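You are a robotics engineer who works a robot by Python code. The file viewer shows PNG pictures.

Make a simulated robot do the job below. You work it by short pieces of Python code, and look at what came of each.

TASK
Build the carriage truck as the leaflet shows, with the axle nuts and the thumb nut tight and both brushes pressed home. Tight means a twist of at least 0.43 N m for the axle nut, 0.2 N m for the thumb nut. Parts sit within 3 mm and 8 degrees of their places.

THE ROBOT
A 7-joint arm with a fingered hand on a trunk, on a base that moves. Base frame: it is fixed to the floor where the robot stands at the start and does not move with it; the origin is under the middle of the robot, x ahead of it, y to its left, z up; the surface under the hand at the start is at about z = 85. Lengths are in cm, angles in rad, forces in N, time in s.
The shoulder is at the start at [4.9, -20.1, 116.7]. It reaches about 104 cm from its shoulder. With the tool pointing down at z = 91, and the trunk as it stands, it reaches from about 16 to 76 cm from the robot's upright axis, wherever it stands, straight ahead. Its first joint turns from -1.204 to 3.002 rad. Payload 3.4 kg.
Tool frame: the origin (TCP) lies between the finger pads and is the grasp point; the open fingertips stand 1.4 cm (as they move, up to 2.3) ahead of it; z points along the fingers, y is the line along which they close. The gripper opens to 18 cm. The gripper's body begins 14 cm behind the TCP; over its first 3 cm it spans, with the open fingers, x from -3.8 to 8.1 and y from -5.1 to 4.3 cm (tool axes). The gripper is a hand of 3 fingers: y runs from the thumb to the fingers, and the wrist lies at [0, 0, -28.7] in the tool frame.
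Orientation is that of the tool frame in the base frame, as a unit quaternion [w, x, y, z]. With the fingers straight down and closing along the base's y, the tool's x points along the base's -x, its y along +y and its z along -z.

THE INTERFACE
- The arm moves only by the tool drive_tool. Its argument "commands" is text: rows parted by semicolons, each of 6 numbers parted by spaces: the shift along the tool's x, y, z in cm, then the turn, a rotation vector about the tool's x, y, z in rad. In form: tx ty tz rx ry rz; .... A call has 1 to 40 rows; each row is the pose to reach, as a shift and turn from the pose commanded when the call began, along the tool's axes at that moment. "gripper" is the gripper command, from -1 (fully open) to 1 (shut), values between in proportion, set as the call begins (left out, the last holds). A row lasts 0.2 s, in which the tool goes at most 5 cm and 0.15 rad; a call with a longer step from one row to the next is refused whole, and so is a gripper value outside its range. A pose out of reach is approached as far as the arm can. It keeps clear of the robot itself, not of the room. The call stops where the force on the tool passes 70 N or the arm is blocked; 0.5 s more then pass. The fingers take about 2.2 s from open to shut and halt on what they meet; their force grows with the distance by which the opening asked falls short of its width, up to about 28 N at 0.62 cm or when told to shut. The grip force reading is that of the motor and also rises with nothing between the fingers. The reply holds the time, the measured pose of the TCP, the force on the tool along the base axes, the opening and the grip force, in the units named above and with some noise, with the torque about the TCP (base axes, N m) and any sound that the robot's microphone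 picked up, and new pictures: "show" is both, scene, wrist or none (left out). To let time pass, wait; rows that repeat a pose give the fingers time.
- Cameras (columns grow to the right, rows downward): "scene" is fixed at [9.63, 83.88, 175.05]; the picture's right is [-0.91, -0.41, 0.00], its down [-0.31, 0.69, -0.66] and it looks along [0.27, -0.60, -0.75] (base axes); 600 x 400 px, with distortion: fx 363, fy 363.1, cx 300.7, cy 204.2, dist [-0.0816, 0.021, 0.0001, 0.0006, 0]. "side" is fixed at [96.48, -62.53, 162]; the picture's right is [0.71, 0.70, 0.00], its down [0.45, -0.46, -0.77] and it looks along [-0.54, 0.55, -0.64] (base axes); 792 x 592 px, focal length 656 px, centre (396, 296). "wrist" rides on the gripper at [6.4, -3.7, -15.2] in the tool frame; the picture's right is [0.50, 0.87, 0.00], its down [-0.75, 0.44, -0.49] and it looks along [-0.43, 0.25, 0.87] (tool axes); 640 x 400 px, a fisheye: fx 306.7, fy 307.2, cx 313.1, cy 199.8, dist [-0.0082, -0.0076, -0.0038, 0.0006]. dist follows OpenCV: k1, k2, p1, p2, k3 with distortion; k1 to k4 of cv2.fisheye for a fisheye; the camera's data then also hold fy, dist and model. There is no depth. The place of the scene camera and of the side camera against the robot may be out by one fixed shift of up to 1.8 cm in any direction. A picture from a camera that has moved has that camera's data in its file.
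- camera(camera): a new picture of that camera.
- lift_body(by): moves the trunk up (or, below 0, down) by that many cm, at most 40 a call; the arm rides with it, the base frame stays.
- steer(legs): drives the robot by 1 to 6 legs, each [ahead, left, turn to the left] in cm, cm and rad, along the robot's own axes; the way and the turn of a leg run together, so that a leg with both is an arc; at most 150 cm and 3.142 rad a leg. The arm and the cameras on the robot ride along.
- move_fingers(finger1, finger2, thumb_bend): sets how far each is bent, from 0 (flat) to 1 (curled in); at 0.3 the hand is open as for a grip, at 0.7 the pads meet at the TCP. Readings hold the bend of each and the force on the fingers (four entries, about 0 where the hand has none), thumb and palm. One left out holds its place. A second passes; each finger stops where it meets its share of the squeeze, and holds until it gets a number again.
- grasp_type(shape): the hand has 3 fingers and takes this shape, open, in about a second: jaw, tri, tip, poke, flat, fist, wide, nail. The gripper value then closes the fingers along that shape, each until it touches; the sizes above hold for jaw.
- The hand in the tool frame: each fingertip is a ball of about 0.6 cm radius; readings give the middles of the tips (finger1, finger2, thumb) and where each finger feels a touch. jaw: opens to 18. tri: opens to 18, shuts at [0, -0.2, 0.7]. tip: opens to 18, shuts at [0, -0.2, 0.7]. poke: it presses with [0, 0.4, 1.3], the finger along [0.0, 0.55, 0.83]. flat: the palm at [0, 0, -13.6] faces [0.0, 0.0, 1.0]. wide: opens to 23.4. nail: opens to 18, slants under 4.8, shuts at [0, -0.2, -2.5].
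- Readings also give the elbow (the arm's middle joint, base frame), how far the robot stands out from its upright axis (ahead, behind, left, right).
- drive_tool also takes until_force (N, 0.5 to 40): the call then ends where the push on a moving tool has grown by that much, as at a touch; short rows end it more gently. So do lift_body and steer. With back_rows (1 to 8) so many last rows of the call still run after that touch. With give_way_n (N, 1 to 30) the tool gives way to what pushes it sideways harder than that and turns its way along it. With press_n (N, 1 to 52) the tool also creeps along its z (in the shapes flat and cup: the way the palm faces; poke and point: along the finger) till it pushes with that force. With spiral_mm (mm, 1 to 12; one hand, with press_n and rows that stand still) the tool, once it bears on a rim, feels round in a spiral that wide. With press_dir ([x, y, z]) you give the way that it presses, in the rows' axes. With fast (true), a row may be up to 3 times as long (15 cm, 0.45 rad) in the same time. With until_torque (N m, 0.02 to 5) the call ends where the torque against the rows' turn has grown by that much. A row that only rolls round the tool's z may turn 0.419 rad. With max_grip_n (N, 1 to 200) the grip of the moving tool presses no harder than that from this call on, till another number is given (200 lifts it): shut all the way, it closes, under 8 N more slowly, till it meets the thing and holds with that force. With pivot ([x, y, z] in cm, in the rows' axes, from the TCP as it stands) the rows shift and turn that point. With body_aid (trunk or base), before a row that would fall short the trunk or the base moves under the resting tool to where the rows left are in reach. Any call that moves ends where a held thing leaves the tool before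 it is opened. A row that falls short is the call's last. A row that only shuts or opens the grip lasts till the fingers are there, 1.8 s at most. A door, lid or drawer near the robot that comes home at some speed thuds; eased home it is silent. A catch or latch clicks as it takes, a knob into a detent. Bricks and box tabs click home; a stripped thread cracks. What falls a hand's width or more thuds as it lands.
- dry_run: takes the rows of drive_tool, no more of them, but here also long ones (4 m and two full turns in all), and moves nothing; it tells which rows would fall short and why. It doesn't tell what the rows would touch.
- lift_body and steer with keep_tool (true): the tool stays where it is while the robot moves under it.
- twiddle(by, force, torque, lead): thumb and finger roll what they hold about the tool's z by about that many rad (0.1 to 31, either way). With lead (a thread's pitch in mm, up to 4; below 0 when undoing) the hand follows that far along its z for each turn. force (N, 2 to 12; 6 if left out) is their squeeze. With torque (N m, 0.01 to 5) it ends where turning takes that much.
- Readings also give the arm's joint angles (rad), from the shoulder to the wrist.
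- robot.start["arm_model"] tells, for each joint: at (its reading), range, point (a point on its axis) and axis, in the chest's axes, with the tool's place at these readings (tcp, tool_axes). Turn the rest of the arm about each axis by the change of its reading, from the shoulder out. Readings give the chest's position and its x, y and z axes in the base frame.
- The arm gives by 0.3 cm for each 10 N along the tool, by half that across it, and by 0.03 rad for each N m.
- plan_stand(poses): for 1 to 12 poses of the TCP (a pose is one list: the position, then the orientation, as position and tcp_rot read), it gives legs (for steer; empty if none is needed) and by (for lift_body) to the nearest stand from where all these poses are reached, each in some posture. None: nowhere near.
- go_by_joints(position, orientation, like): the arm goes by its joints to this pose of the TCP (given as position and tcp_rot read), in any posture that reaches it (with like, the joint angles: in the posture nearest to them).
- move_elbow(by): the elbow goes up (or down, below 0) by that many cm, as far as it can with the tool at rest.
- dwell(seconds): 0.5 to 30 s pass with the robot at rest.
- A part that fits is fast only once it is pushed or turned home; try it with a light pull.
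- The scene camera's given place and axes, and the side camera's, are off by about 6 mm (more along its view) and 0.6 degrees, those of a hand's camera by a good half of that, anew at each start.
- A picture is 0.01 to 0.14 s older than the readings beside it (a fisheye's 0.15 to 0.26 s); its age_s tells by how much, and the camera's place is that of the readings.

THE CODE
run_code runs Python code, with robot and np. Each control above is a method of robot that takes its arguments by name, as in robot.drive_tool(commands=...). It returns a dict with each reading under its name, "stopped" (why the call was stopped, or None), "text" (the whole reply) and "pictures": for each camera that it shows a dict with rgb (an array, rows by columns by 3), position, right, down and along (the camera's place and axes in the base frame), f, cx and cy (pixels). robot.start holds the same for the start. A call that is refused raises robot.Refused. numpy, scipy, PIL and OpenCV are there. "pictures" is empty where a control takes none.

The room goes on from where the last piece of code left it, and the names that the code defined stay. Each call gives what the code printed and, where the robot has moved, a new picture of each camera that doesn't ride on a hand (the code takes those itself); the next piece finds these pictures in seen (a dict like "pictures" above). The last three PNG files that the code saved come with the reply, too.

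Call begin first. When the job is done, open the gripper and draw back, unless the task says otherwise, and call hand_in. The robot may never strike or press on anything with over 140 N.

Request:
begin()

```text
The code runs in /workdir/runs/start0.
time: 0.0
position: [40.0, 19.11, 116.07]
tcp_rot: [-0.001, 0.0, 1.0, 0.001]
wrist_force: [0.1, 0.1, 0.3]
wrist_torque: [-0.01, 0.0, -0.03]
finger_gap: 18.0
finger_force: 0.1
shape: jaw
bend: [0.3, 0.3, 0.3]
finger forces: [0.0, 0.0, 0.0, 0.0, 0.0, 0.0]
fingertips: [[8.28, 4.77, 0.73], [-8.36, 4.73, 0.71], [-0.02, -9.6, 0.7]]
joint angles: [1.95, -0.091, -1.054, 1.663, 1.929, -2.009, 0.339]
elbow: [40.99, -13.79, 129.07]
trunk travel left (down, up): [-27.5, 26.7]
robot x, y, heading: [0.06, -0.29, -0.005]
stands out: [49.2, 25.7, 24.8, 26.6]
chest position: [3.26, -0.26, 116.91]
chest axes: [[0.9951, 0.0001, -0.0992], [0.0, 1.0, 0.001], [0.0992, -0.001, 0.9951]]
at 0 s; pictures: scene, side
```

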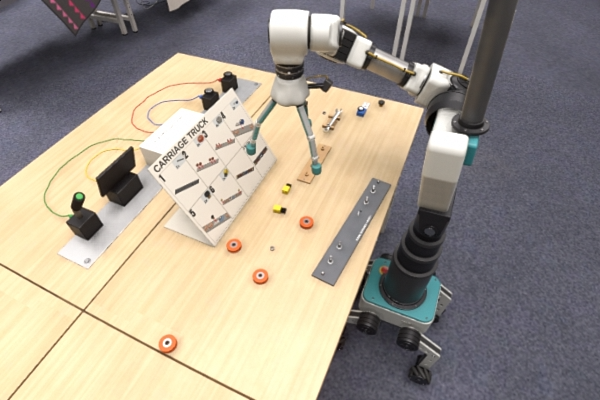

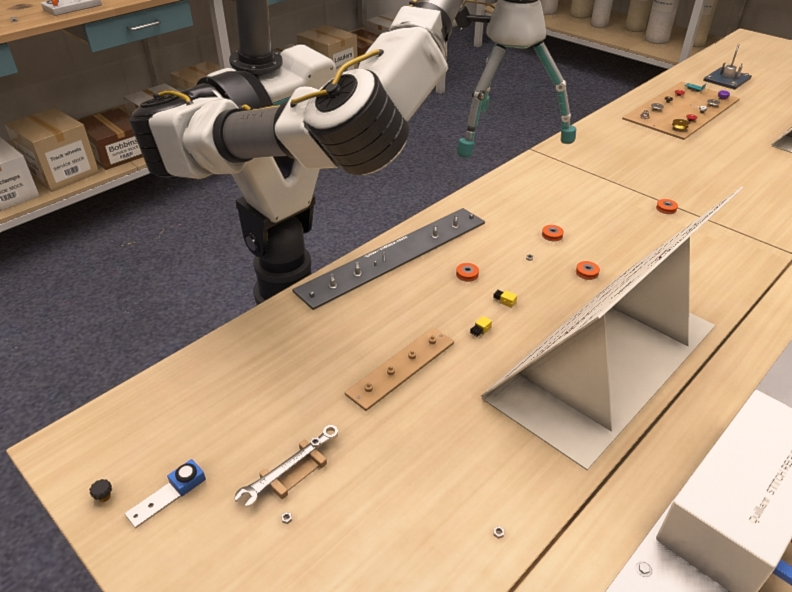

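```python
import cv2, json, os
from PIL import Image
print(robot.start.keys())
print(robot.start["arm_model"])
print([x for x in dir(robot) if not x.startswith('_')])
r=robot.camera(camera='wrist')
print(r['text'])
for k,v in r['pictures']['wrist'].items():
    if k!='rgb': print(k,v)
Image.fromarray(r['pictures']['wrist']['rgb']).save('w.png')
for c in ['scene','side']:
    p=robot.start['pictures'][c]
    print({k:v for k,v in p.items() if k!='rgb'})
im=Image.fromarray(robot.start['pictures']['scene']['rgb']).crop((130,70,400,300)).resize((1350,1150),Image.LANCZOS); im.save('s.png')
```

```text
dict_keys(['stopped', 'text', 'time', 'position', 'tcp_rot', 'wrist_force', 'wrist_torque', 'finger_gap', 'finger_force', 'shape', 'bend', 'finger forces', 'fingertips', 'joint angles', 'elbow', 'trunk travel left (down, up)', 'robot x, y, heading', 'stands out', 'chest position', 'chest axes', 'pictures', 'arm_model'])
{'at': [1.95023, -0.09093, -1.05453, 1.66347, 1.92859, -2.00957, 0.33824], 'range': [[-1.15192, 2.96706], [-0.40143, 2.56563], [-2.56563, 2.56563], [0.03491, 2.51327], [-2.86234, 2.86234], [-2.00713, 2.00713], [-3.00197, 3.00197]], 'point': [[1.6, -12.49, 0.04], [1.6, -19.98, 0.05], [12.26, -18.93, 4.35], [36.31, -13.69, 15.74], [35.3, -3.43, 21.5], [33.27, 19.41, 31.58], [33.83, 19.41, 26.11]], 'axis': [[-0.0001, -1.0, 0.001], [0.3736, -0.001, -0.9276], [0.9238, 0.0911, 0.372], [-0.2834, -0.4907, 0.824], [-0.342, 0.8544, 0.3912], [0.9384, 0.332, 0.0954], [0.1015, -0.0011, -0.9948]], 'slides': [False, False, False, False, False, False, False], 'tcp': [36.19, 19.38, 3.01], 'tool_axes': [[-0.9948, -0.0002, -0.1015], [0.0, 1.0, -0.0011], [0.1015, -0.0011, -0.9948]]}
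['Refused', 'start']
taken
position [ 33.57  15.4  131.37]
right [-0.5002  0.8659  0.0016]
down [0.7541 0.4347 0.4923]
along [ 0.4256  0.2475 -0.8705]
f 306.7
cx 313.1
cy 199.8
fy 307.2
dist [-0.0082 -0.0076 -0.0038  0.0006]
model fisheye
age_s 0.162
{'position': array([  9.63,  83.88, 175.05]), 'right': array([-0.9119, -0.4103,  0.    ]), 'down': array([-0.3088,  0.6864, -0.6584]), 'along': array([ 0.2702, -0.6004, -0.7526]), 'f': 363.0, 'cx': 300.7, 'cy': 204.2, 'fy': 363.1, 'dist': array([-0.0816,  0.021 ,  0.0001,  0.0006,  0.    ]), 'model': 'radial', 'age_s': 0.101}
{'position': array([ 96.48, -62.53, 162.  ]), 'right': array([0.7147, 0.6994, 0.    ]), 'down': array([ 0.4488, -0.4586, -0.767 ]), 'along': array([-0.5364,  0.5482, -0.6416]), 'f': 656.0, 'cx': 396.0, 'cy': 296.0, 'age_s': 0.077}
at 0 s; pictures: w.png, s.png
```

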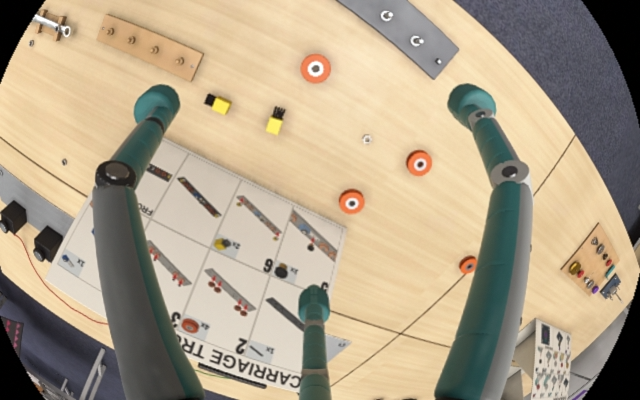

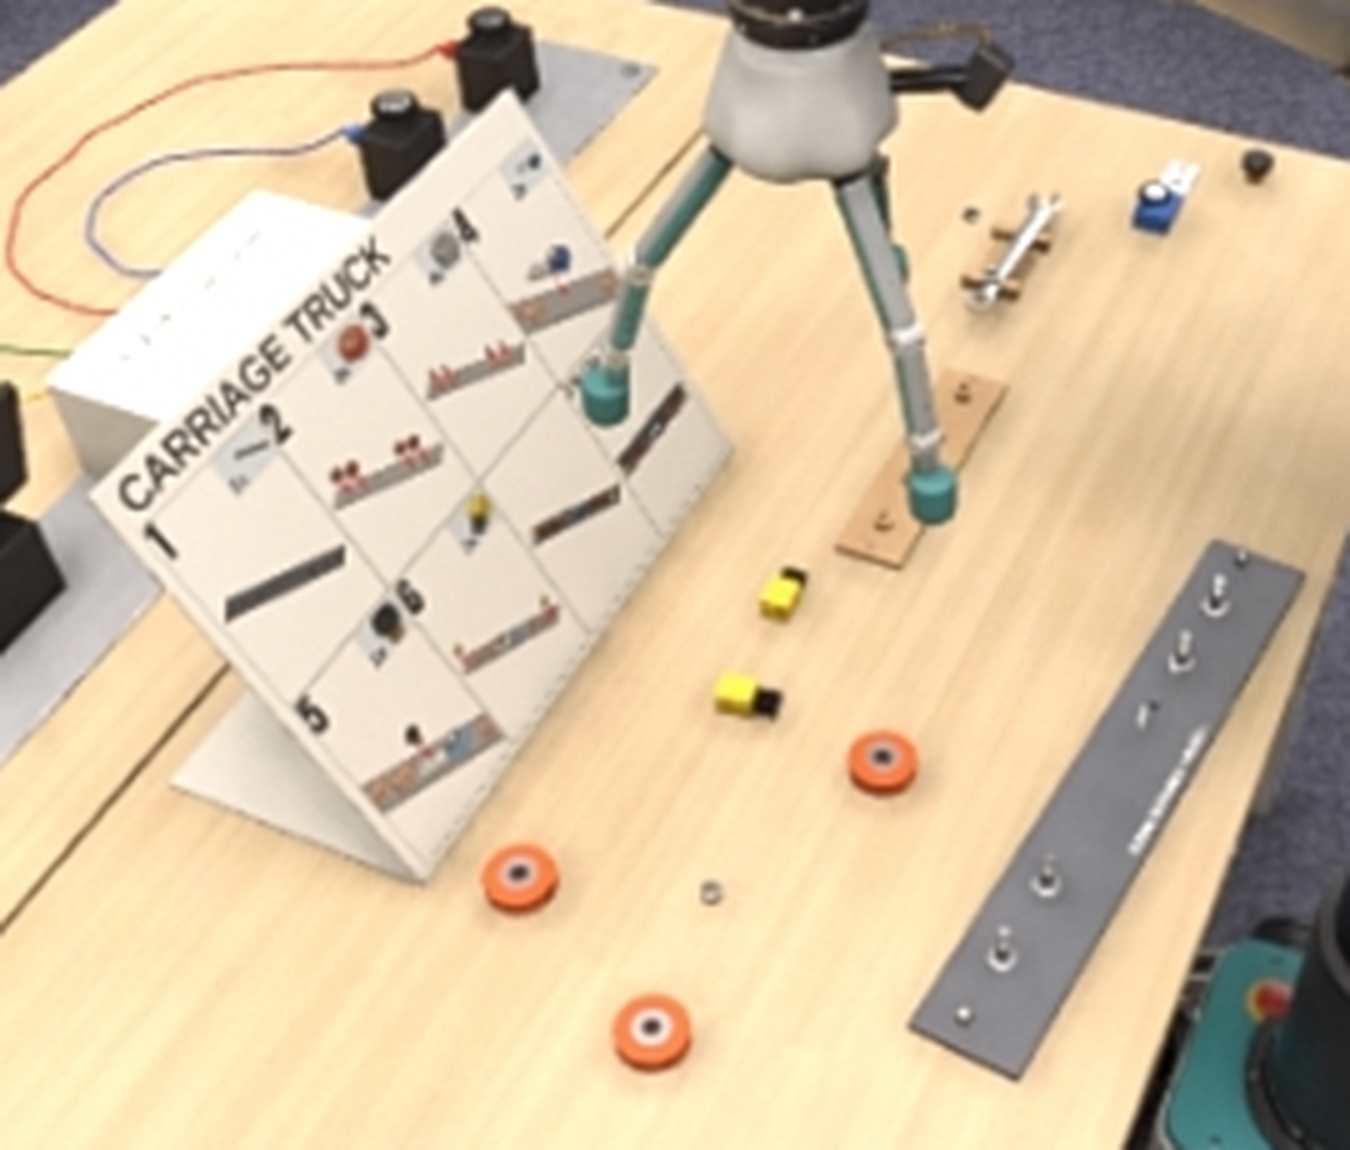

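```python
lib = r'''
import numpy as np, cv2
from PIL import Image, ImageDraw
from scipy.spatial.transform import Rotation as Rot
np.set_printoptions(precision=3, suppress=True, linewidth=160)
def q2R(q):
    return Rot.from_quat([q[1],q[2],q[3],q[0]]).as_matrix()
def R2q(R):
    q=Rot.from_matrix(R).as_quat(); return [float(q[3]),float(q[0]),float(q[1]),float(q[2])]
def camK(p):
    return np.array([[p['f'],0,p['cx']],[0,p.get('fy',p['f']),p['cy']],[0,0,1.]])
def camR(p):
    M=np.array([p['right'],p['down'],p['along']],float).T
    U,s,V=np.linalg.svd(M); return U@V
def rays_cam(p,uv):
    uv=np.array(uv,float).reshape(-1,1,2)
    m=p.get('model')
    if m=='fisheye':
        K=camK(p); x=(uv[:,0,0]-K[0,2])/K[0,0]; y=(uv[:,0,1]-K[1,2])/K[1,1]
        rd=np.hypot(x,y); th=rd.copy(); k=p['dist']
        for i in range(20):
            th=rd/(1+k[0]*th**2+k[1]*th**4+k[2]*th**6+k[3]*th**8)
        s=np.sin(th)/np.maximum(rd,1e-9)
        d=np.stack([x*s,y*s,np.cos(th)],1)
    else:
        n=cv2.undistortPoints(uv,camK(p),np.array(p['dist']) if 'dist' in p else None)[:,0]
        d=np.c_[n,np.ones(len(n))]
    return d/np.linalg.norm(d,axis=1)[:,None]
def rays(p,uv):
    return rays_cam(p,uv)@camR(p).T
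def proj_cam(p,X):
    X=np.array(X,float).reshape(-1,3); K=camK(p); m=p.get('model')
    if m=='fisheye':
        r=np.hypot(X[:,0],X[:,1]); th=np.arctan2(r,X[:,2]); k=p['dist']
        rd=th*(1+k[0]*th**2+k[1]*th**4+k[2]*th**6+k[3]*th**8)
        s=rd/np.maximum(r,1e-9); x=X[:,0]*s; y=X[:,1]*s
    else:
        x=X[:,0]/X[:,2]; y=X[:,1]/X[:,2]
        if 'dist' in p:
            k1,k2,p1,p2,k3=p['dist']; r2=x*x+y*y; a=1+k1*r2+k2*r2*r2+k3*r2**3
            x,y=x*a+2*p1*x*y+p2*(r2+2*x*x), y*a+p1*(r2+2*y*y)+2*p2*x*y
    return np.stack([K[0,0]*x+K[0,2],K[1,1]*y+K[1,2]],1)
def proj(p,X):
    X=np.array(X,float).reshape(-1,3)
    return proj_cam(p,(X-np.array(p['position']))@camR(p))
def onz(p,uv,z):
    d=rays(p,uv); o=np.array(p['position'],float)
    t=(z-o[2])/d[:,2]
    return o+d*t[:,None]
def tri(obs):
    A=np.zeros((3,3)); b=np.zeros(3)
    L=[]
    for p,uv in obs:
        d=rays(p,uv)[0]; o=np.array(p['position'],float); M=np.eye(3)-np.outer(d,d); A+=M; b+=M@o; L.append((M,o))
    X=np.linalg.solve(A,b)
    return X,[float(np.linalg.norm(M@(X-o))) for M,o in L]
def save(rgb,name,box=None,k=1,grid=0):
    im=Image.fromarray(np.ascontiguousarray(rgb))
    x0=y0=0
    if box is not None:
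        box=[int(round(b)) for b in box]; im=im.crop(box); x0,y0=box[:2]
    w,h=im.size
    if k!=1: im=im.resize((int(w*k),int(h*k)),Image.BICUBIC)
    if grid:
        d=ImageDraw.Draw(im)
        for x in range((x0//grid+1)*grid,x0+w,grid):
            X=(x-x0+.5)*k; d.line([(X,0),(X,8)],fill=(0,0,255)); d.text((X+2,8),str(x),fill=(0,0,255))
            for y in range((y0//grid+1)*grid,y0+h,grid):
                Y=(y-y0+.5)*k; d.line([(X-2,Y),(X+2,Y)],fill=(0,0,255)); d.line([(X,Y-2),(X,Y+2)],fill=(0,0,255))
        for y in range((y0//grid+1)*grid,y0+h,grid):
            Y=(y-y0+.5)*k; d.line([(0,Y),(8,Y)],fill=(0,0,255)); d.text((10,Y-4),str(y),fill=(0,0,255))
    if name: im.save(name)
    return im
def warp(p,o,ex,ey,w,h,res):
    # plane picture: origin o, ex right, ey down, size w,h cm, res px/cm
    U,V=np.meshgrid(np.arange(int(w*res))/res,np.arange(int(h*res))/res)
    X=np.array(o,float)+U[...,None]*np.array(ex,float)+V[...,None]*np.array(ey,float)
    uv=proj(p,X.reshape(-1,3)).reshape(U.shape+(2,)).astype(np.float32)
    return cv2.remap(p['rgb'],uv[...,0],uv[...,1],cv2.INTER_CUBIC)
def top(p,c,z,half=5,res=60,name=None,step=1,marks=()):
    # top view: up=+x, left=+y
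    hx,hy=(half,half) if np.isscalar(half) else half
    o=[c[0]+hx,c[1]+hy,z]
    a=warp(p,o,[0,-1,0],[-1,0,0],2*hy,2*hx,res)
    im=Image.fromarray(a); d=ImageDraw.Draw(im)
    if step:
        xs=np.arange(np.ceil((c[0]-hx)/step),np.floor((c[0]+hx)/step)+1)*step
        ys=np.arange(np.ceil((c[1]-hy)/step),np.floor((c[1]+hy)/step)+1)*step
        for x in xs:
            Y=(o[0]-x)*res; d.text((2,Y-10),'%g'%x,fill=(0,0,255))
            for y in ys:
                X=(o[1]-y)*res; d.line([(X-2,Y),(X+2,Y)],fill=(0,0,255)); d.line([(X,Y-2),(X,Y+2)],fill=(0,0,255))
        for y in ys:
            d.text(((o[1]-y)*res+2,2),'%g'%y,fill=(0,0,255))
    for m in marks:
        X=(o[1]-m[1])*res; Y=(o[0]-m[0])*res
        d.line([(X-5,Y),(X+5,Y)],fill=(0,255,0)); d.line([(X,Y-5),(X,Y+5)],fill=(0,255,0))
        if len(m)>2: r=m[2]*res; d.ellipse([X-r,Y-r,X+r,Y+r],outline=(0,255,0))
    if name: im.save(name)
    return im
def montage(ims,name,cols=None):
    cols=cols or len(ims); w=max(i.size[0] for i in ims); h=max(i.size[1] for i in ims); rows=(len(ims)+cols-1)//cols
    M=Image.new('RGB',(w*cols,h*rows))
    for n,i in enumerate(ims): M.paste(i,((n%cols)*w,(n//cols)*h))
    M.save(name)
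def Rz(a): return Rot.from_rotvec([0,0,a]).as_matrix()
def Ry(a): return Rot.from_rotvec([0,a,0]).as_matrix()
def Rx(a): return Rot.from_rotvec([a,0,0]).as_matrix()
RD=np.diag([-1.,1,-1])
def down(yaw): return Rz(yaw)@RD
'''
open('lib.py','w').write(lib); exec(lib)
S0=robot.start['pictures']['scene']; D0=robot.start['pictures']['side']; W0=r['pictures']['wrist']
pairs={'wheelA':((306.5,221.5),(467.5,269.5),(315.5,68.5)),'wheelB':((234,244.5),(587.5,268),(351.5,202.5)),'wheelC':((260.3,275.3),(552.5,230.5),(419.5,163.5)),'wheelD':((168,342),(667,204),(469,265)),'nut':((272,248),(529.5,257),(367,139.5))}
for k,(a,b,c) in pairs.items():
    print(k,tri([(S0,a),(D0,b)]),tri([(S0,a),(D0,b),(W0,c)]), onz(W0,c,86))
print('leaflet',tri([(S0,(148,169)),(D0,(742,187))]),tri([(S0,(232,88)),(D0,(602,314))]),tri([(S0,(276.5,161)),(D0,(483,398))]), onz(S0,(214.5,246),85))
for k,uv in dict(thumb=(100,490),blue=(186,477),nut1=(286,518),nut2=(498,532),spopen=(245,496),spring=(331,431),b1=(482,326),b2=(506,297),pl1=(293,290),pl2=(313,308),pl3=(485,222),pl4=(465,209),w1=(346,393),w2=(365,409),w3=(454,343),w4=(435,329)).items():
    print(k,onz(D0,uv,85.3))
save(D0['rgb'],'d.png',(70,380,380,560),4)
save(D0['rgb'],'d2.png',(280,190,620,420),4)
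```

```text
wheelA (array([36.965, 18.131, 85.477]), [0.23050734328386244, 0.2305073432838636]) (array([36.932, 17.974, 85.445]), [0.34235245524070407, 0.16468634185976164, 0.24549220542366276]) [[36.769 17.732 86.   ]]
wheelB (array([53.12 , 34.997, 85.309]), [0.4383713554198374, 0.4383713554198536]) (array([53.202, 34.814, 85.256]), [0.48618691506041234, 0.43892614938324226, 0.21687482266769162]) [[52.919 34.28  86.   ]]
wheelC (array([41.003, 41.001, 85.271]), [0.36478467695315925, 0.36478467695316175]) (array([41.038, 40.861, 85.18 ]), [0.4185594033272342, 0.3510024233105114, 0.19440651124732253]) [[40.888 40.191 86.   ]]
wheelD (array([53.012, 67.604, 85.164]), [0.44266428943803093, 0.4426642894380176]) (array([53.132, 67.495, 85.087]), [0.43427277966989664, 0.4913356839649926, 0.2135397559654767]) [[52.869 66.263 86.   ]]
nut (array([42.503, 30.95 , 84.536]), [0.3601541185716276, 0.36015411857163765]) (array([42.511, 30.84 , 84.484]), [0.4143433908437425, 0.3245197885987526, 0.15148638812059606]) [[42.178 30.191 86.   ]]
leaflet (array([ 73.467,  37.659, 110.605]), [0.6791640420867985, 0.6791640420868219]) (array([ 73.772,  -4.329, 111.158]), [0.3690627708477269, 0.3690627708477347]) (array([58.83 , -4.306, 84.425]), [0.3005449505257152, 0.30054495052570745]) [[58.768 37.935 85.   ]]
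thumb [[ 32.344 -53.964  85.3  ]]
blue [[ 38.825 -44.752  85.3  ]]
nut1 [[ 53.551 -39.063  85.3  ]]
nut2 [[ 74.425 -21.406  85.3  ]]
spopen [[ 47.058 -40.856  85.3  ]]
spring [[ 47.083 -25.64   85.3  ]]
b1 [[48.626  7.619 85.3  ]]
b2 [[46.854 16.792 85.3  ]]
pl1 [[17.589 -9.041 85.3  ]]
pl2 [[24.111 -9.735 85.3  ]]
pl3 [[28.765 33.472 85.3  ]]
pl4 [[22.5   34.437 85.3  ]]
w1 [[ 43.195 -19.146  85.3  ]]
w2 [[ 47.62  -19.296  85.3  ]]
w3 [[47.913  1.022 85.3  ]]
w4 [[43.33   1.371 85.3  ]]
at 0 s; pictures: d.png, d2.png
```

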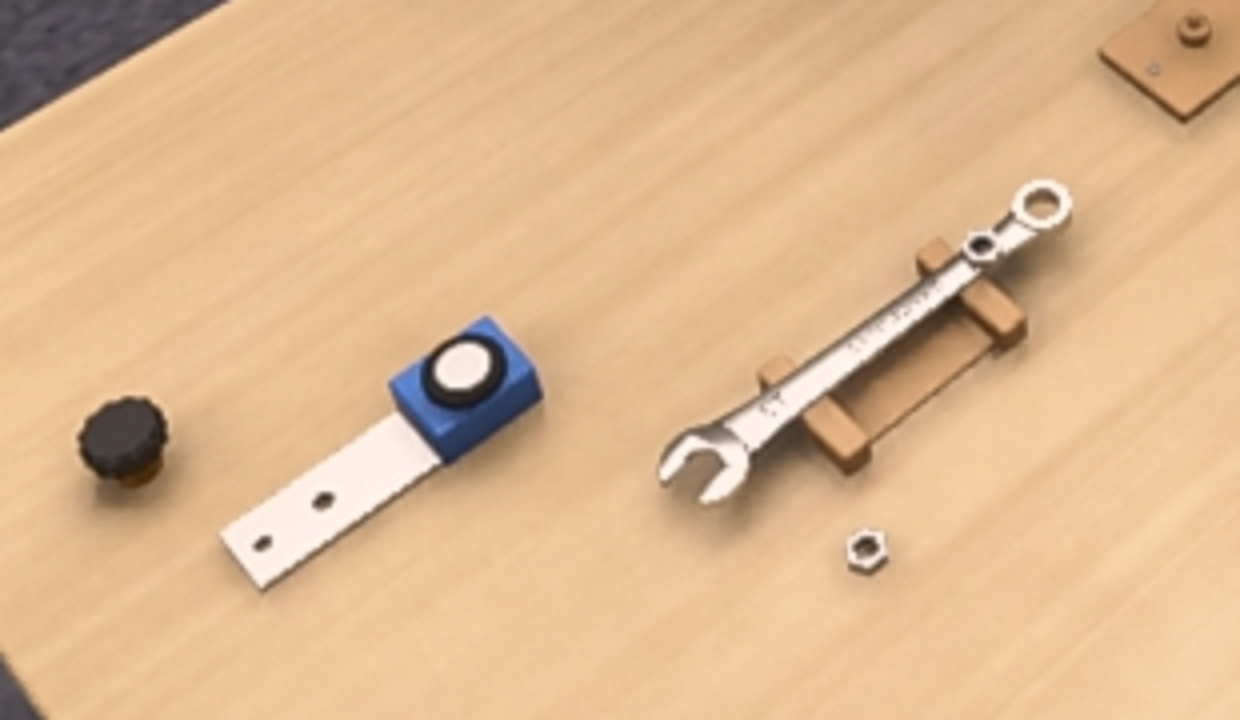

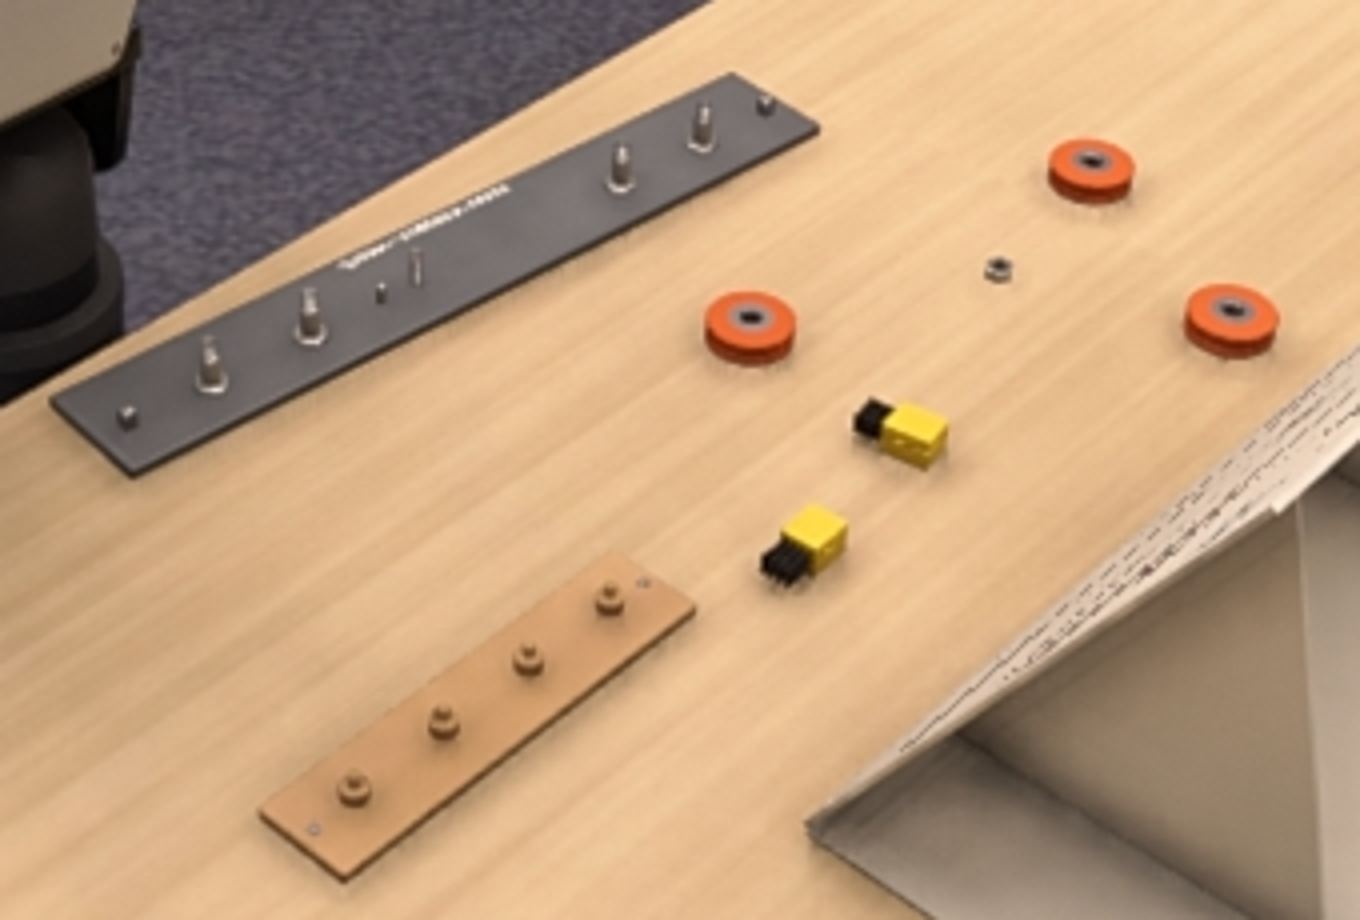

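```python
lib2=r'''
ST={'r':robot.start}
LOG=[]
def upd(r):
    ST['r']=r; return r
def pos(): return np.array(ST['r']['position'],float)
def rot(): return q2R(ST['r']['tcp_rot'])
def brief(r=None):
    r=r or ST['r']
    R=q2R(r['tcp_rot']); M=R@RD.T
    print('t',r['time'],'p',r['position'],'z',R[:,2].round(3),'yaw',round(float(np.arctan2(M[1,0],M[0,0])),3),'F',r['wrist_force'],'T',r['wrist_torque'],'gap',r['finger_gap'],'gf',r['finger_force'],'ff',r['finger forces'],'stop',r['stopped'])
def rows_to(p,R,step=4.0,astep=0.13,p0=None,R0=None,ps=None,Rs=None,n=None):
    p0=pos() if p0 is None else p0; R0=rot() if R0 is None else R0
    ps=p0 if ps is None else ps; Rs=R0 if Rs is None else Rs
    dv=Rot.from_matrix(Rs.T@R).as_rotvec(); dp=np.array(p,float)-ps
    n=n or max(1,int(np.ceil(max(np.linalg.norm(dp)/step,np.linalg.norm(dv)/astep))))
    out=[]
    for i in range(1,n+1):
        pi=ps+dp*i/n; Ri=Rs@Rot.from_rotvec(dv*i/n).as_matrix()
        out.append(np.r_[R0.T@(pi-p0),Rot.from_matrix(R0.T@Ri).as_rotvec()])
    return out
def fmt(rows): return '; '.join(' '.join('%.4f'%v for v in r) for r in rows)
def drive(rows,q=False,**kw):
    r=upd(robot.drive_tool(commands=fmt(rows),**kw))
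    if not q: brief(r)
    return r
def go(p,R=None,step=4.0,astep=0.13,hold=0,q=False,**kw):
    R=rot() if R is None else R
    rows=rows_to(p,R,step,astep); rows+= [rows[-1]]*hold
    if len(rows)>40:
        r=drive(rows[:40],q=True,**kw)
        if r['stopped']: brief(r); return r
        return go(p,R,step,astep,hold,q,**kw)
    return drive(rows,q=q,**kw)
def rel(d,step=4.0,hold=0,q=False,**kw):
    return go(pos()+np.array(d,float),None,step,hold=hold,q=q,**kw)
def dry(p,R,step=4.0):
    r=robot.dry_run(commands=fmt(rows_to(p,R,step,0.13)[-40:])); print(r['text'])
def snap(c='wrist'):
    r=robot.camera(camera=c); p=dict(r['pictures'][c]); p['tp']=pos(); p['tR']=rot(); p['r']=ST['r']; LOG.append(p); return p
def dwell(s=0.5,q=False):
    r=upd(robot.dwell(seconds=s))
    if not q: brief(r)
    return r
def shape(s):
    r=upd(robot.grasp_type(shape=s)); brief(r); return r
def grip(g,n=1,q=False,**kw):
    return drive([np.zeros(6)]*n,q=q,gripper=float(g),**kw)
CP=np.array([6.4,-3.7,-15.2])
'''
open('lib2.py','w').write(lib2); exec(lib2)
Rl=Ry(-np.radians(25))@down(-np.radians(30))
cam=np.array([66.2,16.7,97.8])+33*np.array([-0.82,0,0.57])
pt=cam-Rl@CP; print(pt)
dry(pt,Rl)
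r=go(pt,Rl,hold=2); print(r['text'])
W=snap(); save(W['rgb'][::-1,::-1],'w.png',k=2)
ey=np.array([58.8-73.6,0,84.5-110.9]); ey/=np.linalg.norm(ey)
Image.fromarray(warp(W,np.array([73.6,39,110.9])-ey,[0,-1,0],ey,45,33,30)).save('l.png')
```

```text
[ 52.264  16.704 105.958]
every row is in reach
fingertips at the last pose, as now bent (base frame): [[48.1, 25.1, 103.4], [61.1, 16.8, 109.5], [48.1, 8.5, 103.5]]
t 3.0 p [52.19, 16.74, 106.26] z [ 0.419  0.001 -0.908] yaw -0.567 F [0.3, -0.4, 0.1] T [0.02, 0.01, 0.03] gap 18.0 gf 0.1 ff [0.0, 0.0, 0.1, 0.1, 0.0, 0.0] stop None
time: 3.0
position: [52.19, 16.74, 106.26]
tcp_rot: [0.207, 0.253, 0.944, 0.056]
wrist_force: [0.3, -0.4, 0.1]
mean force: [-0.02, 0.03, -0.06]
wrist_torque: [0.02, 0.01, 0.03]
finger_gap: 18.0
finger_force: 0.1
shape: jaw
bend: [0.3, 0.3, 0.3]
finger forces: [0.0, 0.0, 0.1, 0.1, 0.0, 0.0]
fingertips: [[8.28, 4.77, 0.73], [-8.36, 4.73, 0.71], [-0.02, -9.6, 0.7]]
joint angles: [2.061, 0.079, -1.522, 1.93, 1.539, -1.628, 0.801]
elbow: [40.8, -19.75, 131.06]
joints allow a turn about the tool's z of: [2.269, -3.665]
trunk travel left (down, up): [-27.5, 26.7]
robot x, y, heading: [0.06, -0.29, -0.005]
stands out: [62.1, 25.7, 26.0, 27.4]
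chest position: [3.54, -0.18, 116.21]
chest axes: [[0.9944, 0.0002, -0.106], [0.0, 1.0, 0.0014], [0.106, -0.0014, 0.9944]]
at 3 s; pictures: scene, side, w.png, l.png
```

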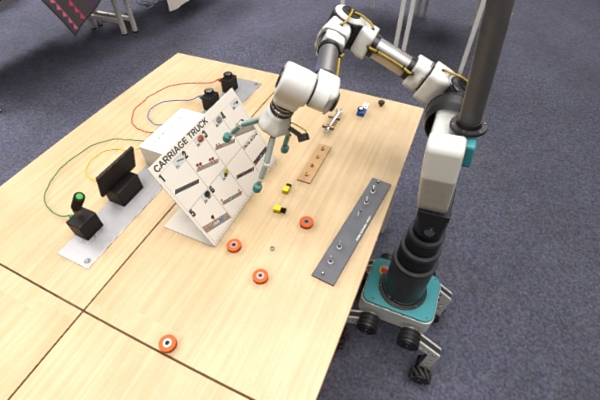

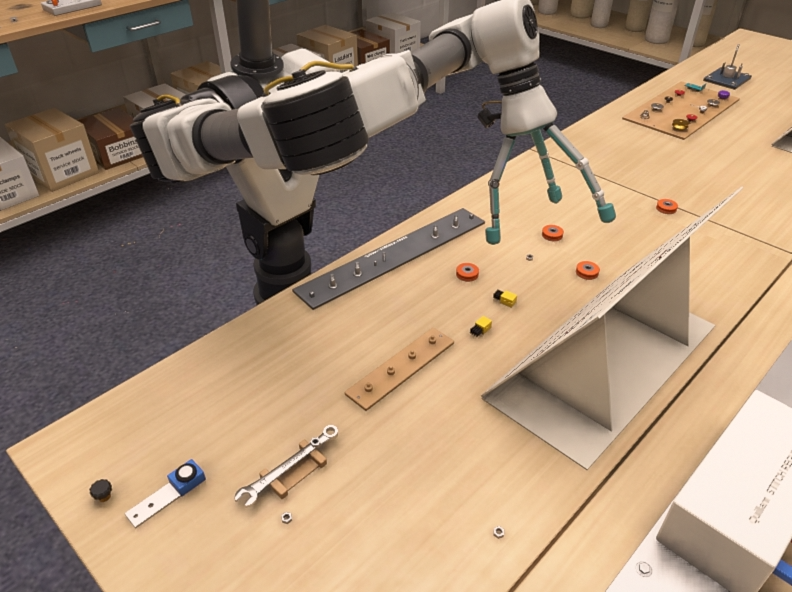

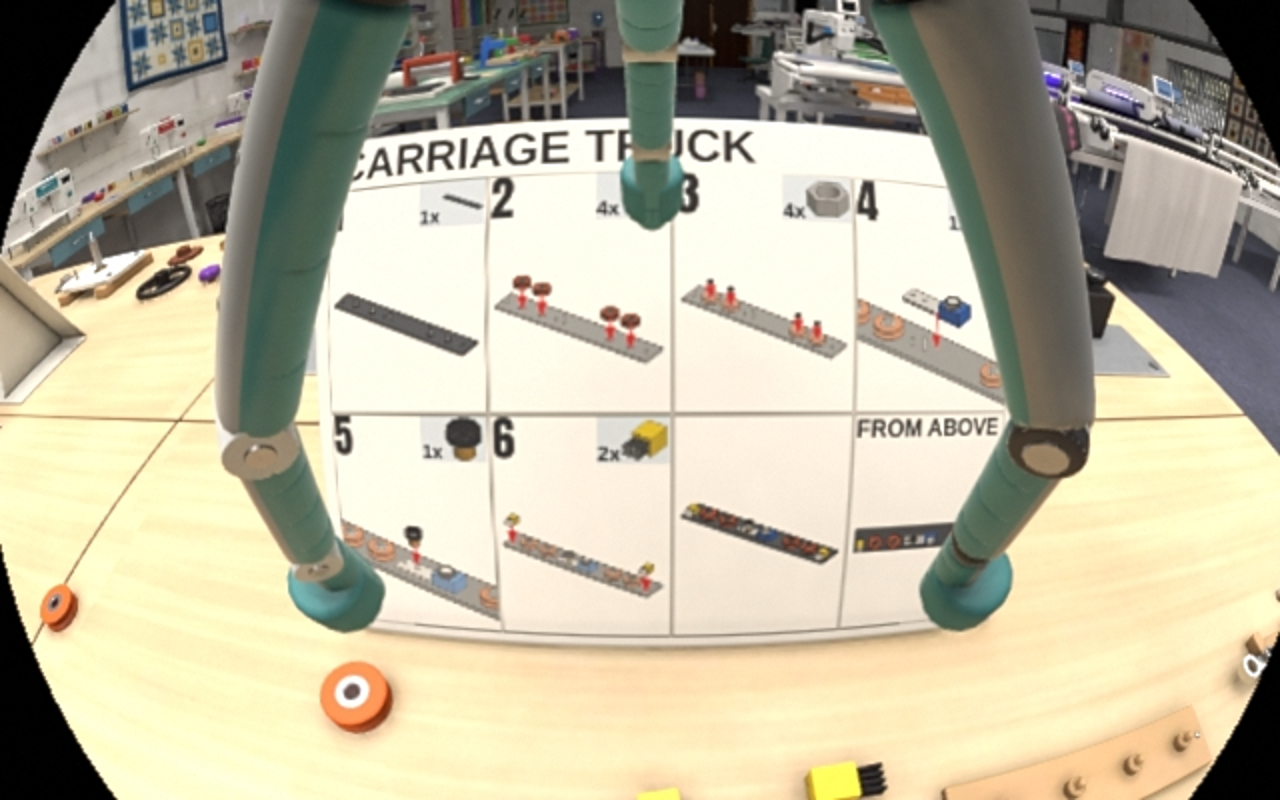

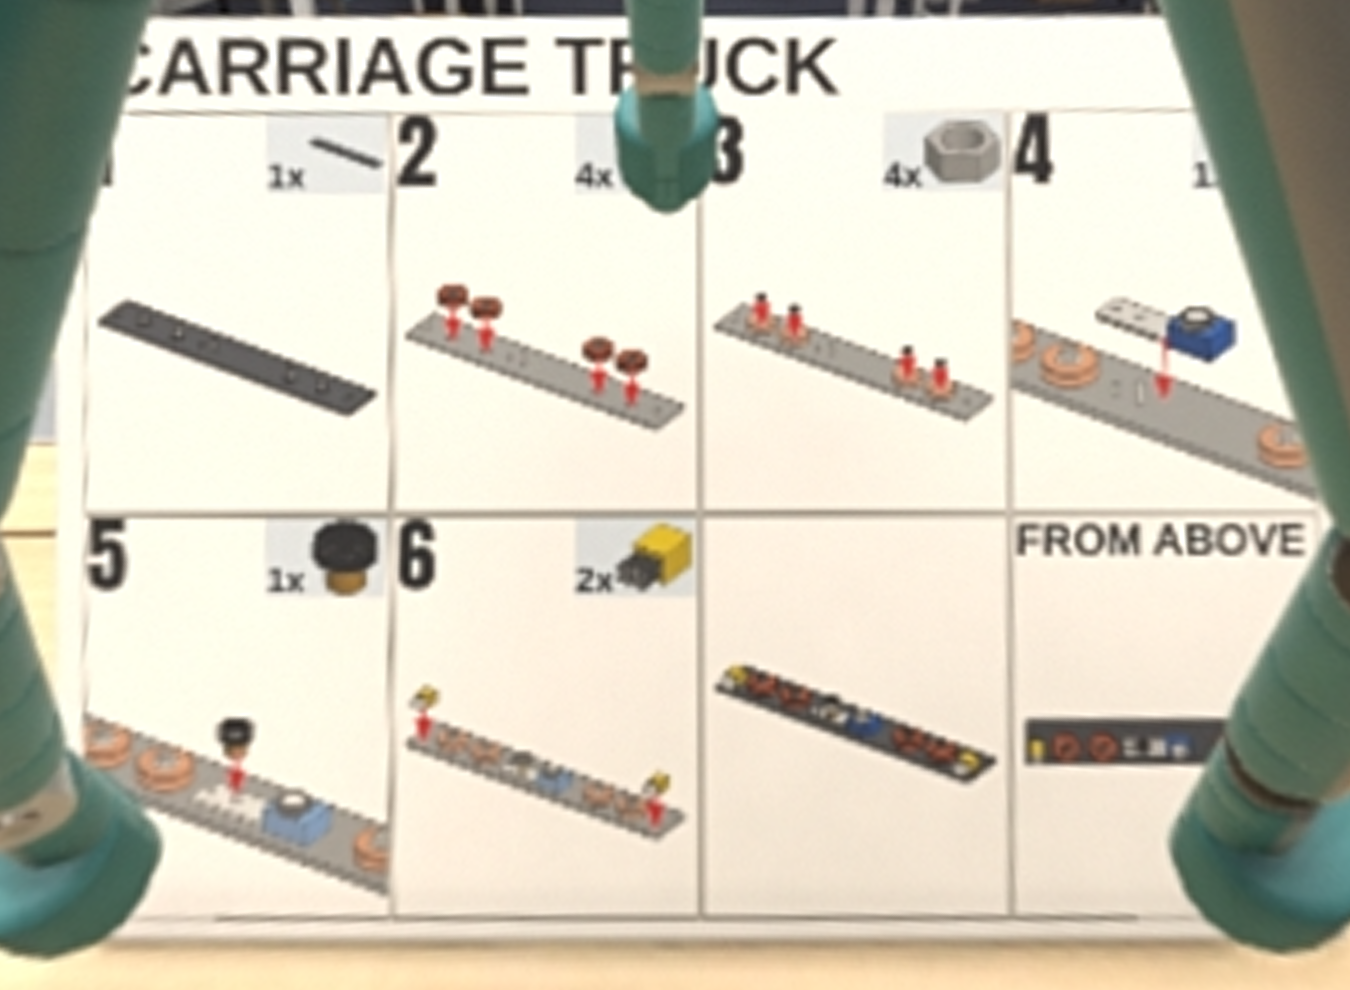

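```python
r=grip(0.45,n=1); print(r['fingertips'])
Rl=Ry(-np.radians(22))@down(-np.radians(30))
nL=np.array([-0.872,0,0.489])
ims=[]
LP=[]
for y in [21.5,12,2.5]:
    pt=np.array([59.3,y,96.0]); print((pt-np.array([58.8,0,84.5]))@nL)
    r=go(pt,Rl,hold=2,until_force=3) if y==21.5 else go(pt,Rl,hold=2)
    if r['stopped']: break
    W=snap(); LP.append(W)
    ims.append(Image.fromarray(warp(W,np.array([73.6,y+6,110.9])+ey*21,[0,-1,0],ey,12,8,70)))
montage(ims,'l.png',2)
save(W['rgb'][::-1,::-1],'w.png',k=2)
```

```text
t 5.3 p [52.16, 16.76, 106.24] z [ 0.419  0.001 -0.908] yaw -0.567 F [0.5, -0.5, -0.4] T [0.0, 0.04, 0.03] gap 5.11 gf 0.1 ff [0.0, 0.1, 0.1, 0.1, 0.1, 0.0] stop None
[[2.73, 1.57, 0.72], [-2.67, 1.5, 0.63], [-0.08, -3.12, 0.69]]
5.1875
t 11.2 p [59.36, 21.83, 95.79] z [ 0.384 -0.005 -0.923] yaw -0.557 F [0.7, -0.5, -0.1] T [0.02, -0.01, -0.01] gap 5.11 gf 0.1 ff [0.0, 0.0, 0.0, 0.1, 0.0, 0.0] stop None
5.1875
t 12.9 p [59.34, 11.84, 96.31] z [ 0.37   0.001 -0.929] yaw -0.556 F [-0.6, -0.2, -0.4] T [0.02, 0.0, 0.04] gap 5.12 gf 0.1 ff [0.0, 0.1, 0.1, 0.1, 0.0, 0.1] stop None
5.1875
t 14.4 p [59.06, 2.47, 95.57] z [ 0.368  0.001 -0.93 ] yaw -0.555 F [-0.1, 0.5, -0.2] T [-0.01, 0.01, -0.01] gap 5.12 gf 0.0 ff [0.0, 0.0, 0.0, 0.1, 0.0, 0.0] stop None
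at 14 s; pictures: scene, side, l.png, w.png
```

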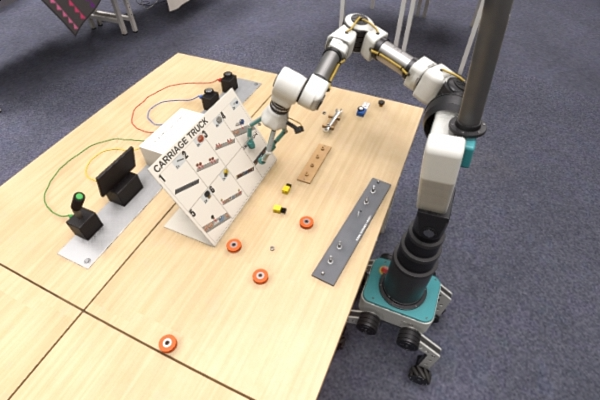

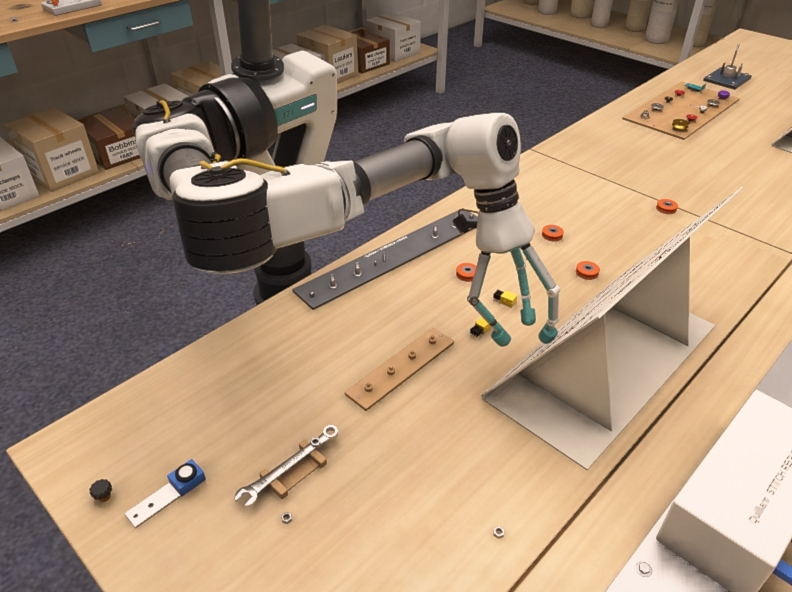

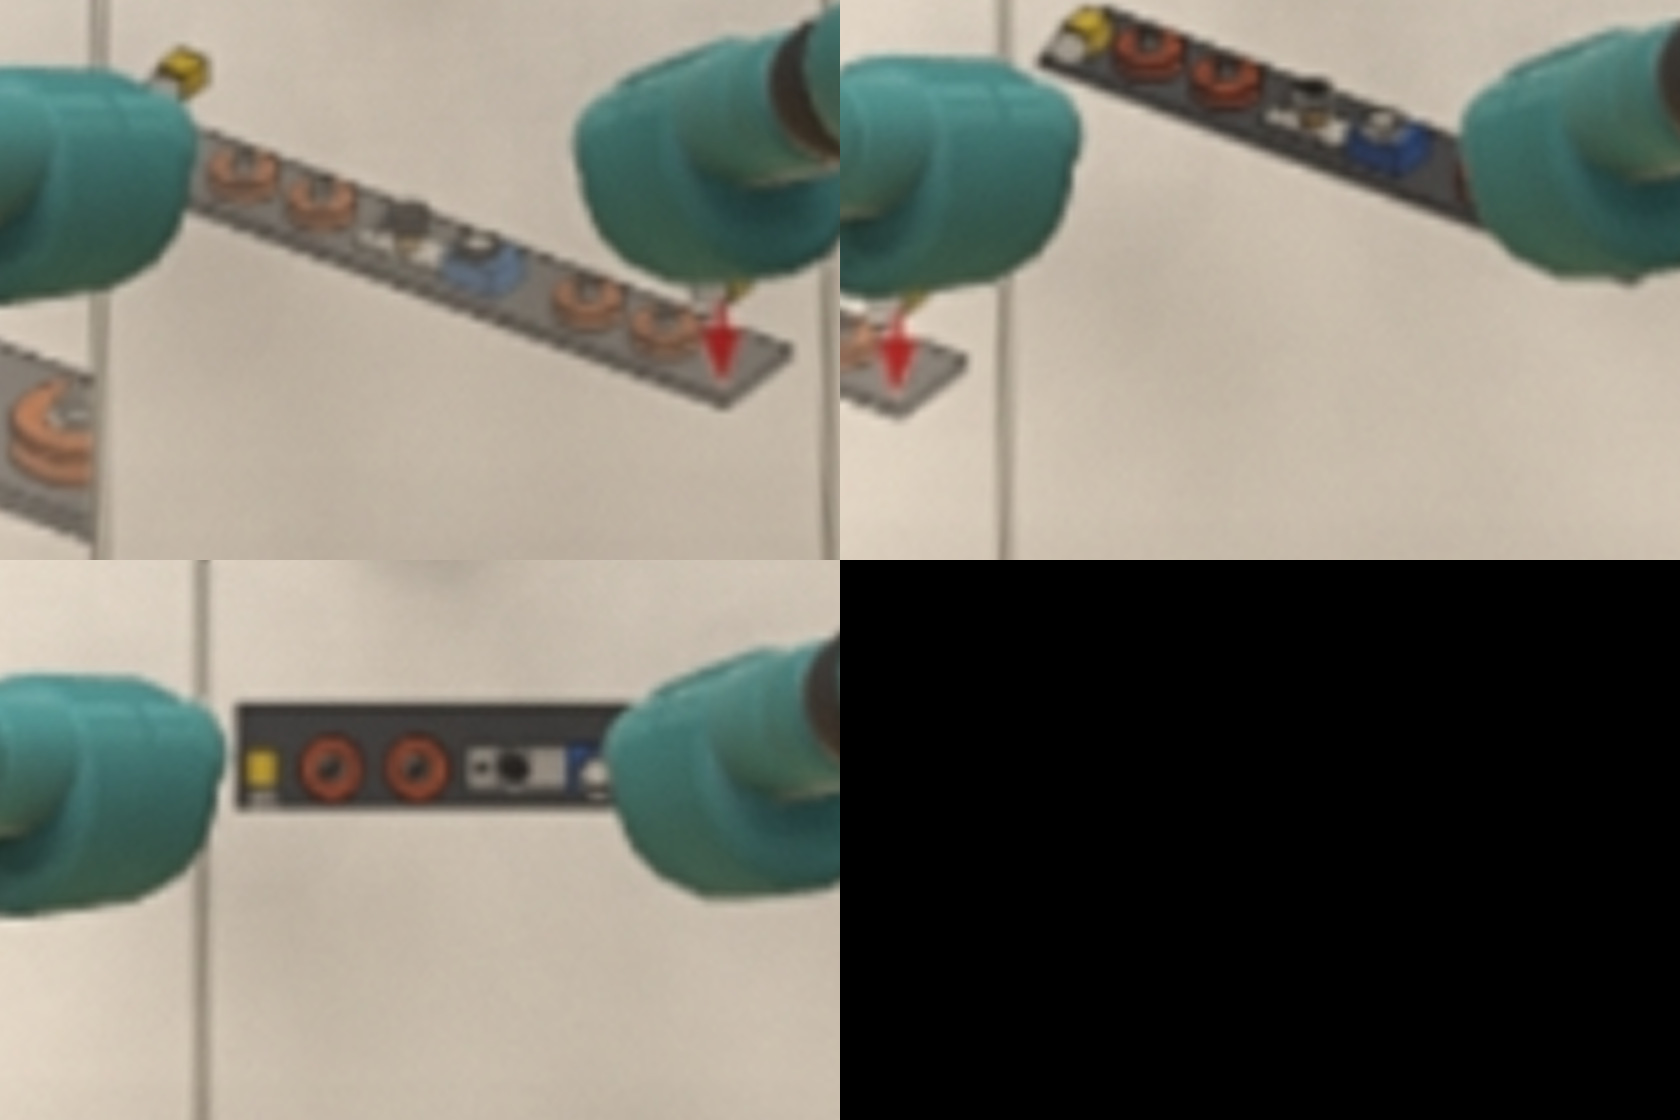

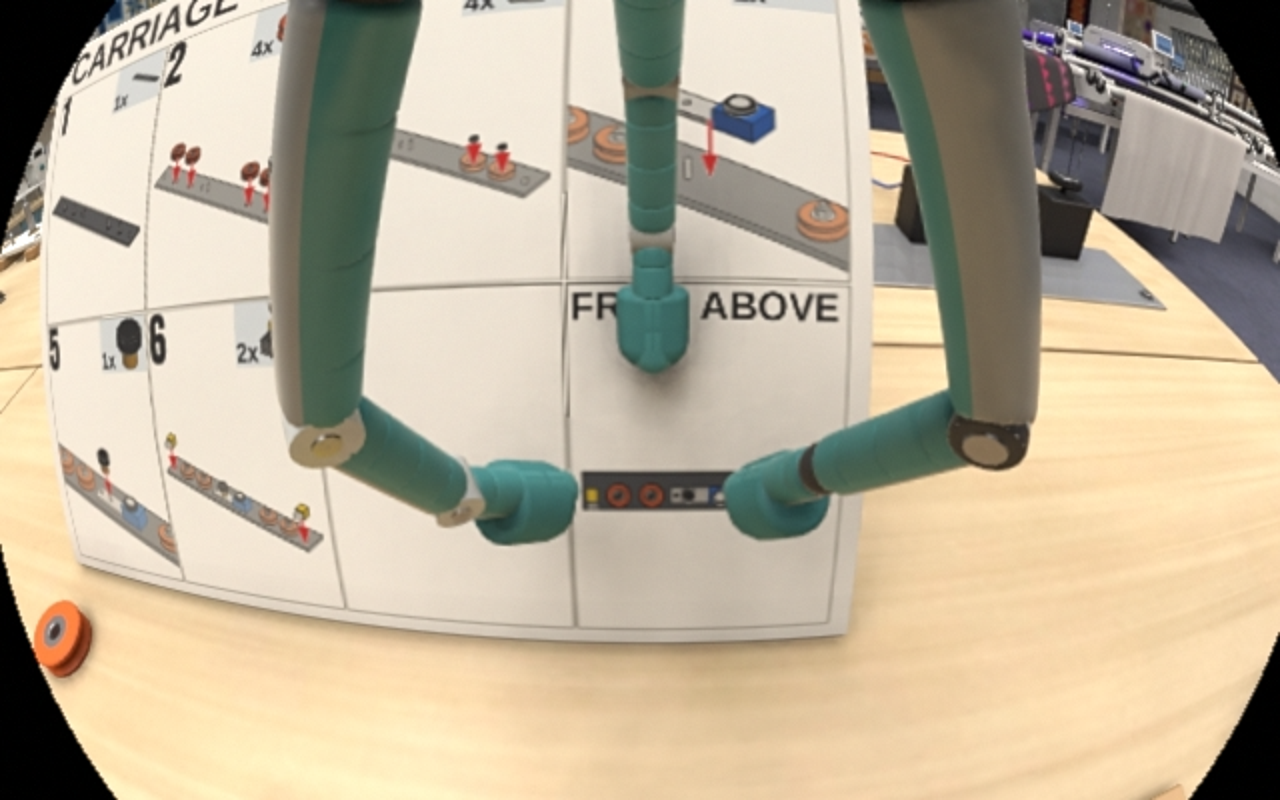

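```python
dwell(0.5)
ims=[]
for y,up in [(1.5,3.5),(11.5,4.5),(21,5)]:
    pt=np.array([59.3,y,96.0])-ey*up
    r=go(pt,Rl,hold=2); print(pt)
    dwell(0.5)
    W=snap(); LP.append(W)
    ims.append(Image.fromarray(warp(W,np.array([73.6,y+6,110.9])+ey*20,[0,-1,0],ey,12,8,70)))
montage(ims,'l.png',2)
save(W['rgb'][::-1,::-1],'w.png',k=2)
```

```text
t 14.9 p [59.02, 2.41, 95.62] z [ 0.367  0.002 -0.93 ] yaw -0.555 F [-0.5, 0.4, -0.1] T [0.01, 0.0, 0.0] gap 5.12 gf 0.1 ff [0.0, 0.0, 0.0, 0.1, 0.0, 0.0] stop None
t 15.8 p [61.11, 1.55, 99.13] z [ 0.377  0.003 -0.926] yaw -0.556 F [-0.2, 0.6, 0.0] T [0.03, 0.02, -0.01] gap 5.12 gf 0.0 ff [0.0, 0.0, 0.0, 0.0, 0.0, 0.1] stop None
[61.012  1.5   99.053]
t 16.3 p [61.12, 1.54, 99.15] z [ 0.378  0.003 -0.926] yaw -0.556 F [-0.3, 0.7, -0.5] T [0.0, 0.0, 0.01] gap 5.12 gf 0.1 ff [0.0, 0.0, 0.1, 0.1, 0.0, 0.1] stop None
t 17.9 p [61.5, 11.4, 99.68] z [ 0.378 -0.001 -0.926] yaw -0.564 F [-0.3, 0.0, -0.6] T [-0.01, 0.0, -0.02] gap 5.12 gf 0.2 ff [0.1, 0.1, 0.0, 0.0, 0.0, 0.0] stop None
[61.501 11.5   99.925]
t 18.4 p [61.47, 11.48, 99.69] z [ 0.379 -0.003 -0.925] yaw -0.564 F [0.8, -0.5, -0.2] T [0.0, -0.01, 0.03] gap 5.12 gf 0.1 ff [0.0, 0.1, 0.1, 0.1, 0.1, 0.1] stop None
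t 19.9 p [61.89, 20.91, 100.49] z [ 0.373  0.004 -0.928] yaw -0.554 F [-0.5, 0.4, 0.1] T [0.01, 0.01, 0.02] gap 5.12 gf 0.1 ff [0.0, 0.0, 0.0, 0.0, 0.0, 0.1] stop None
[ 61.745  21.    100.361]
t 20.4 p [61.86, 21.0, 100.46] z [ 0.373  0.004 -0.928] yaw -0.554 F [0.0, -0.8, -0.7] T [-0.02, 0.01, -0.01] gap 5.12 gf 0.0 ff [0.0, 0.0, 0.0, 0.1, 0.0, 0.0] stop None
at 20 s; pictures: scene, side, l.png, w.png
```

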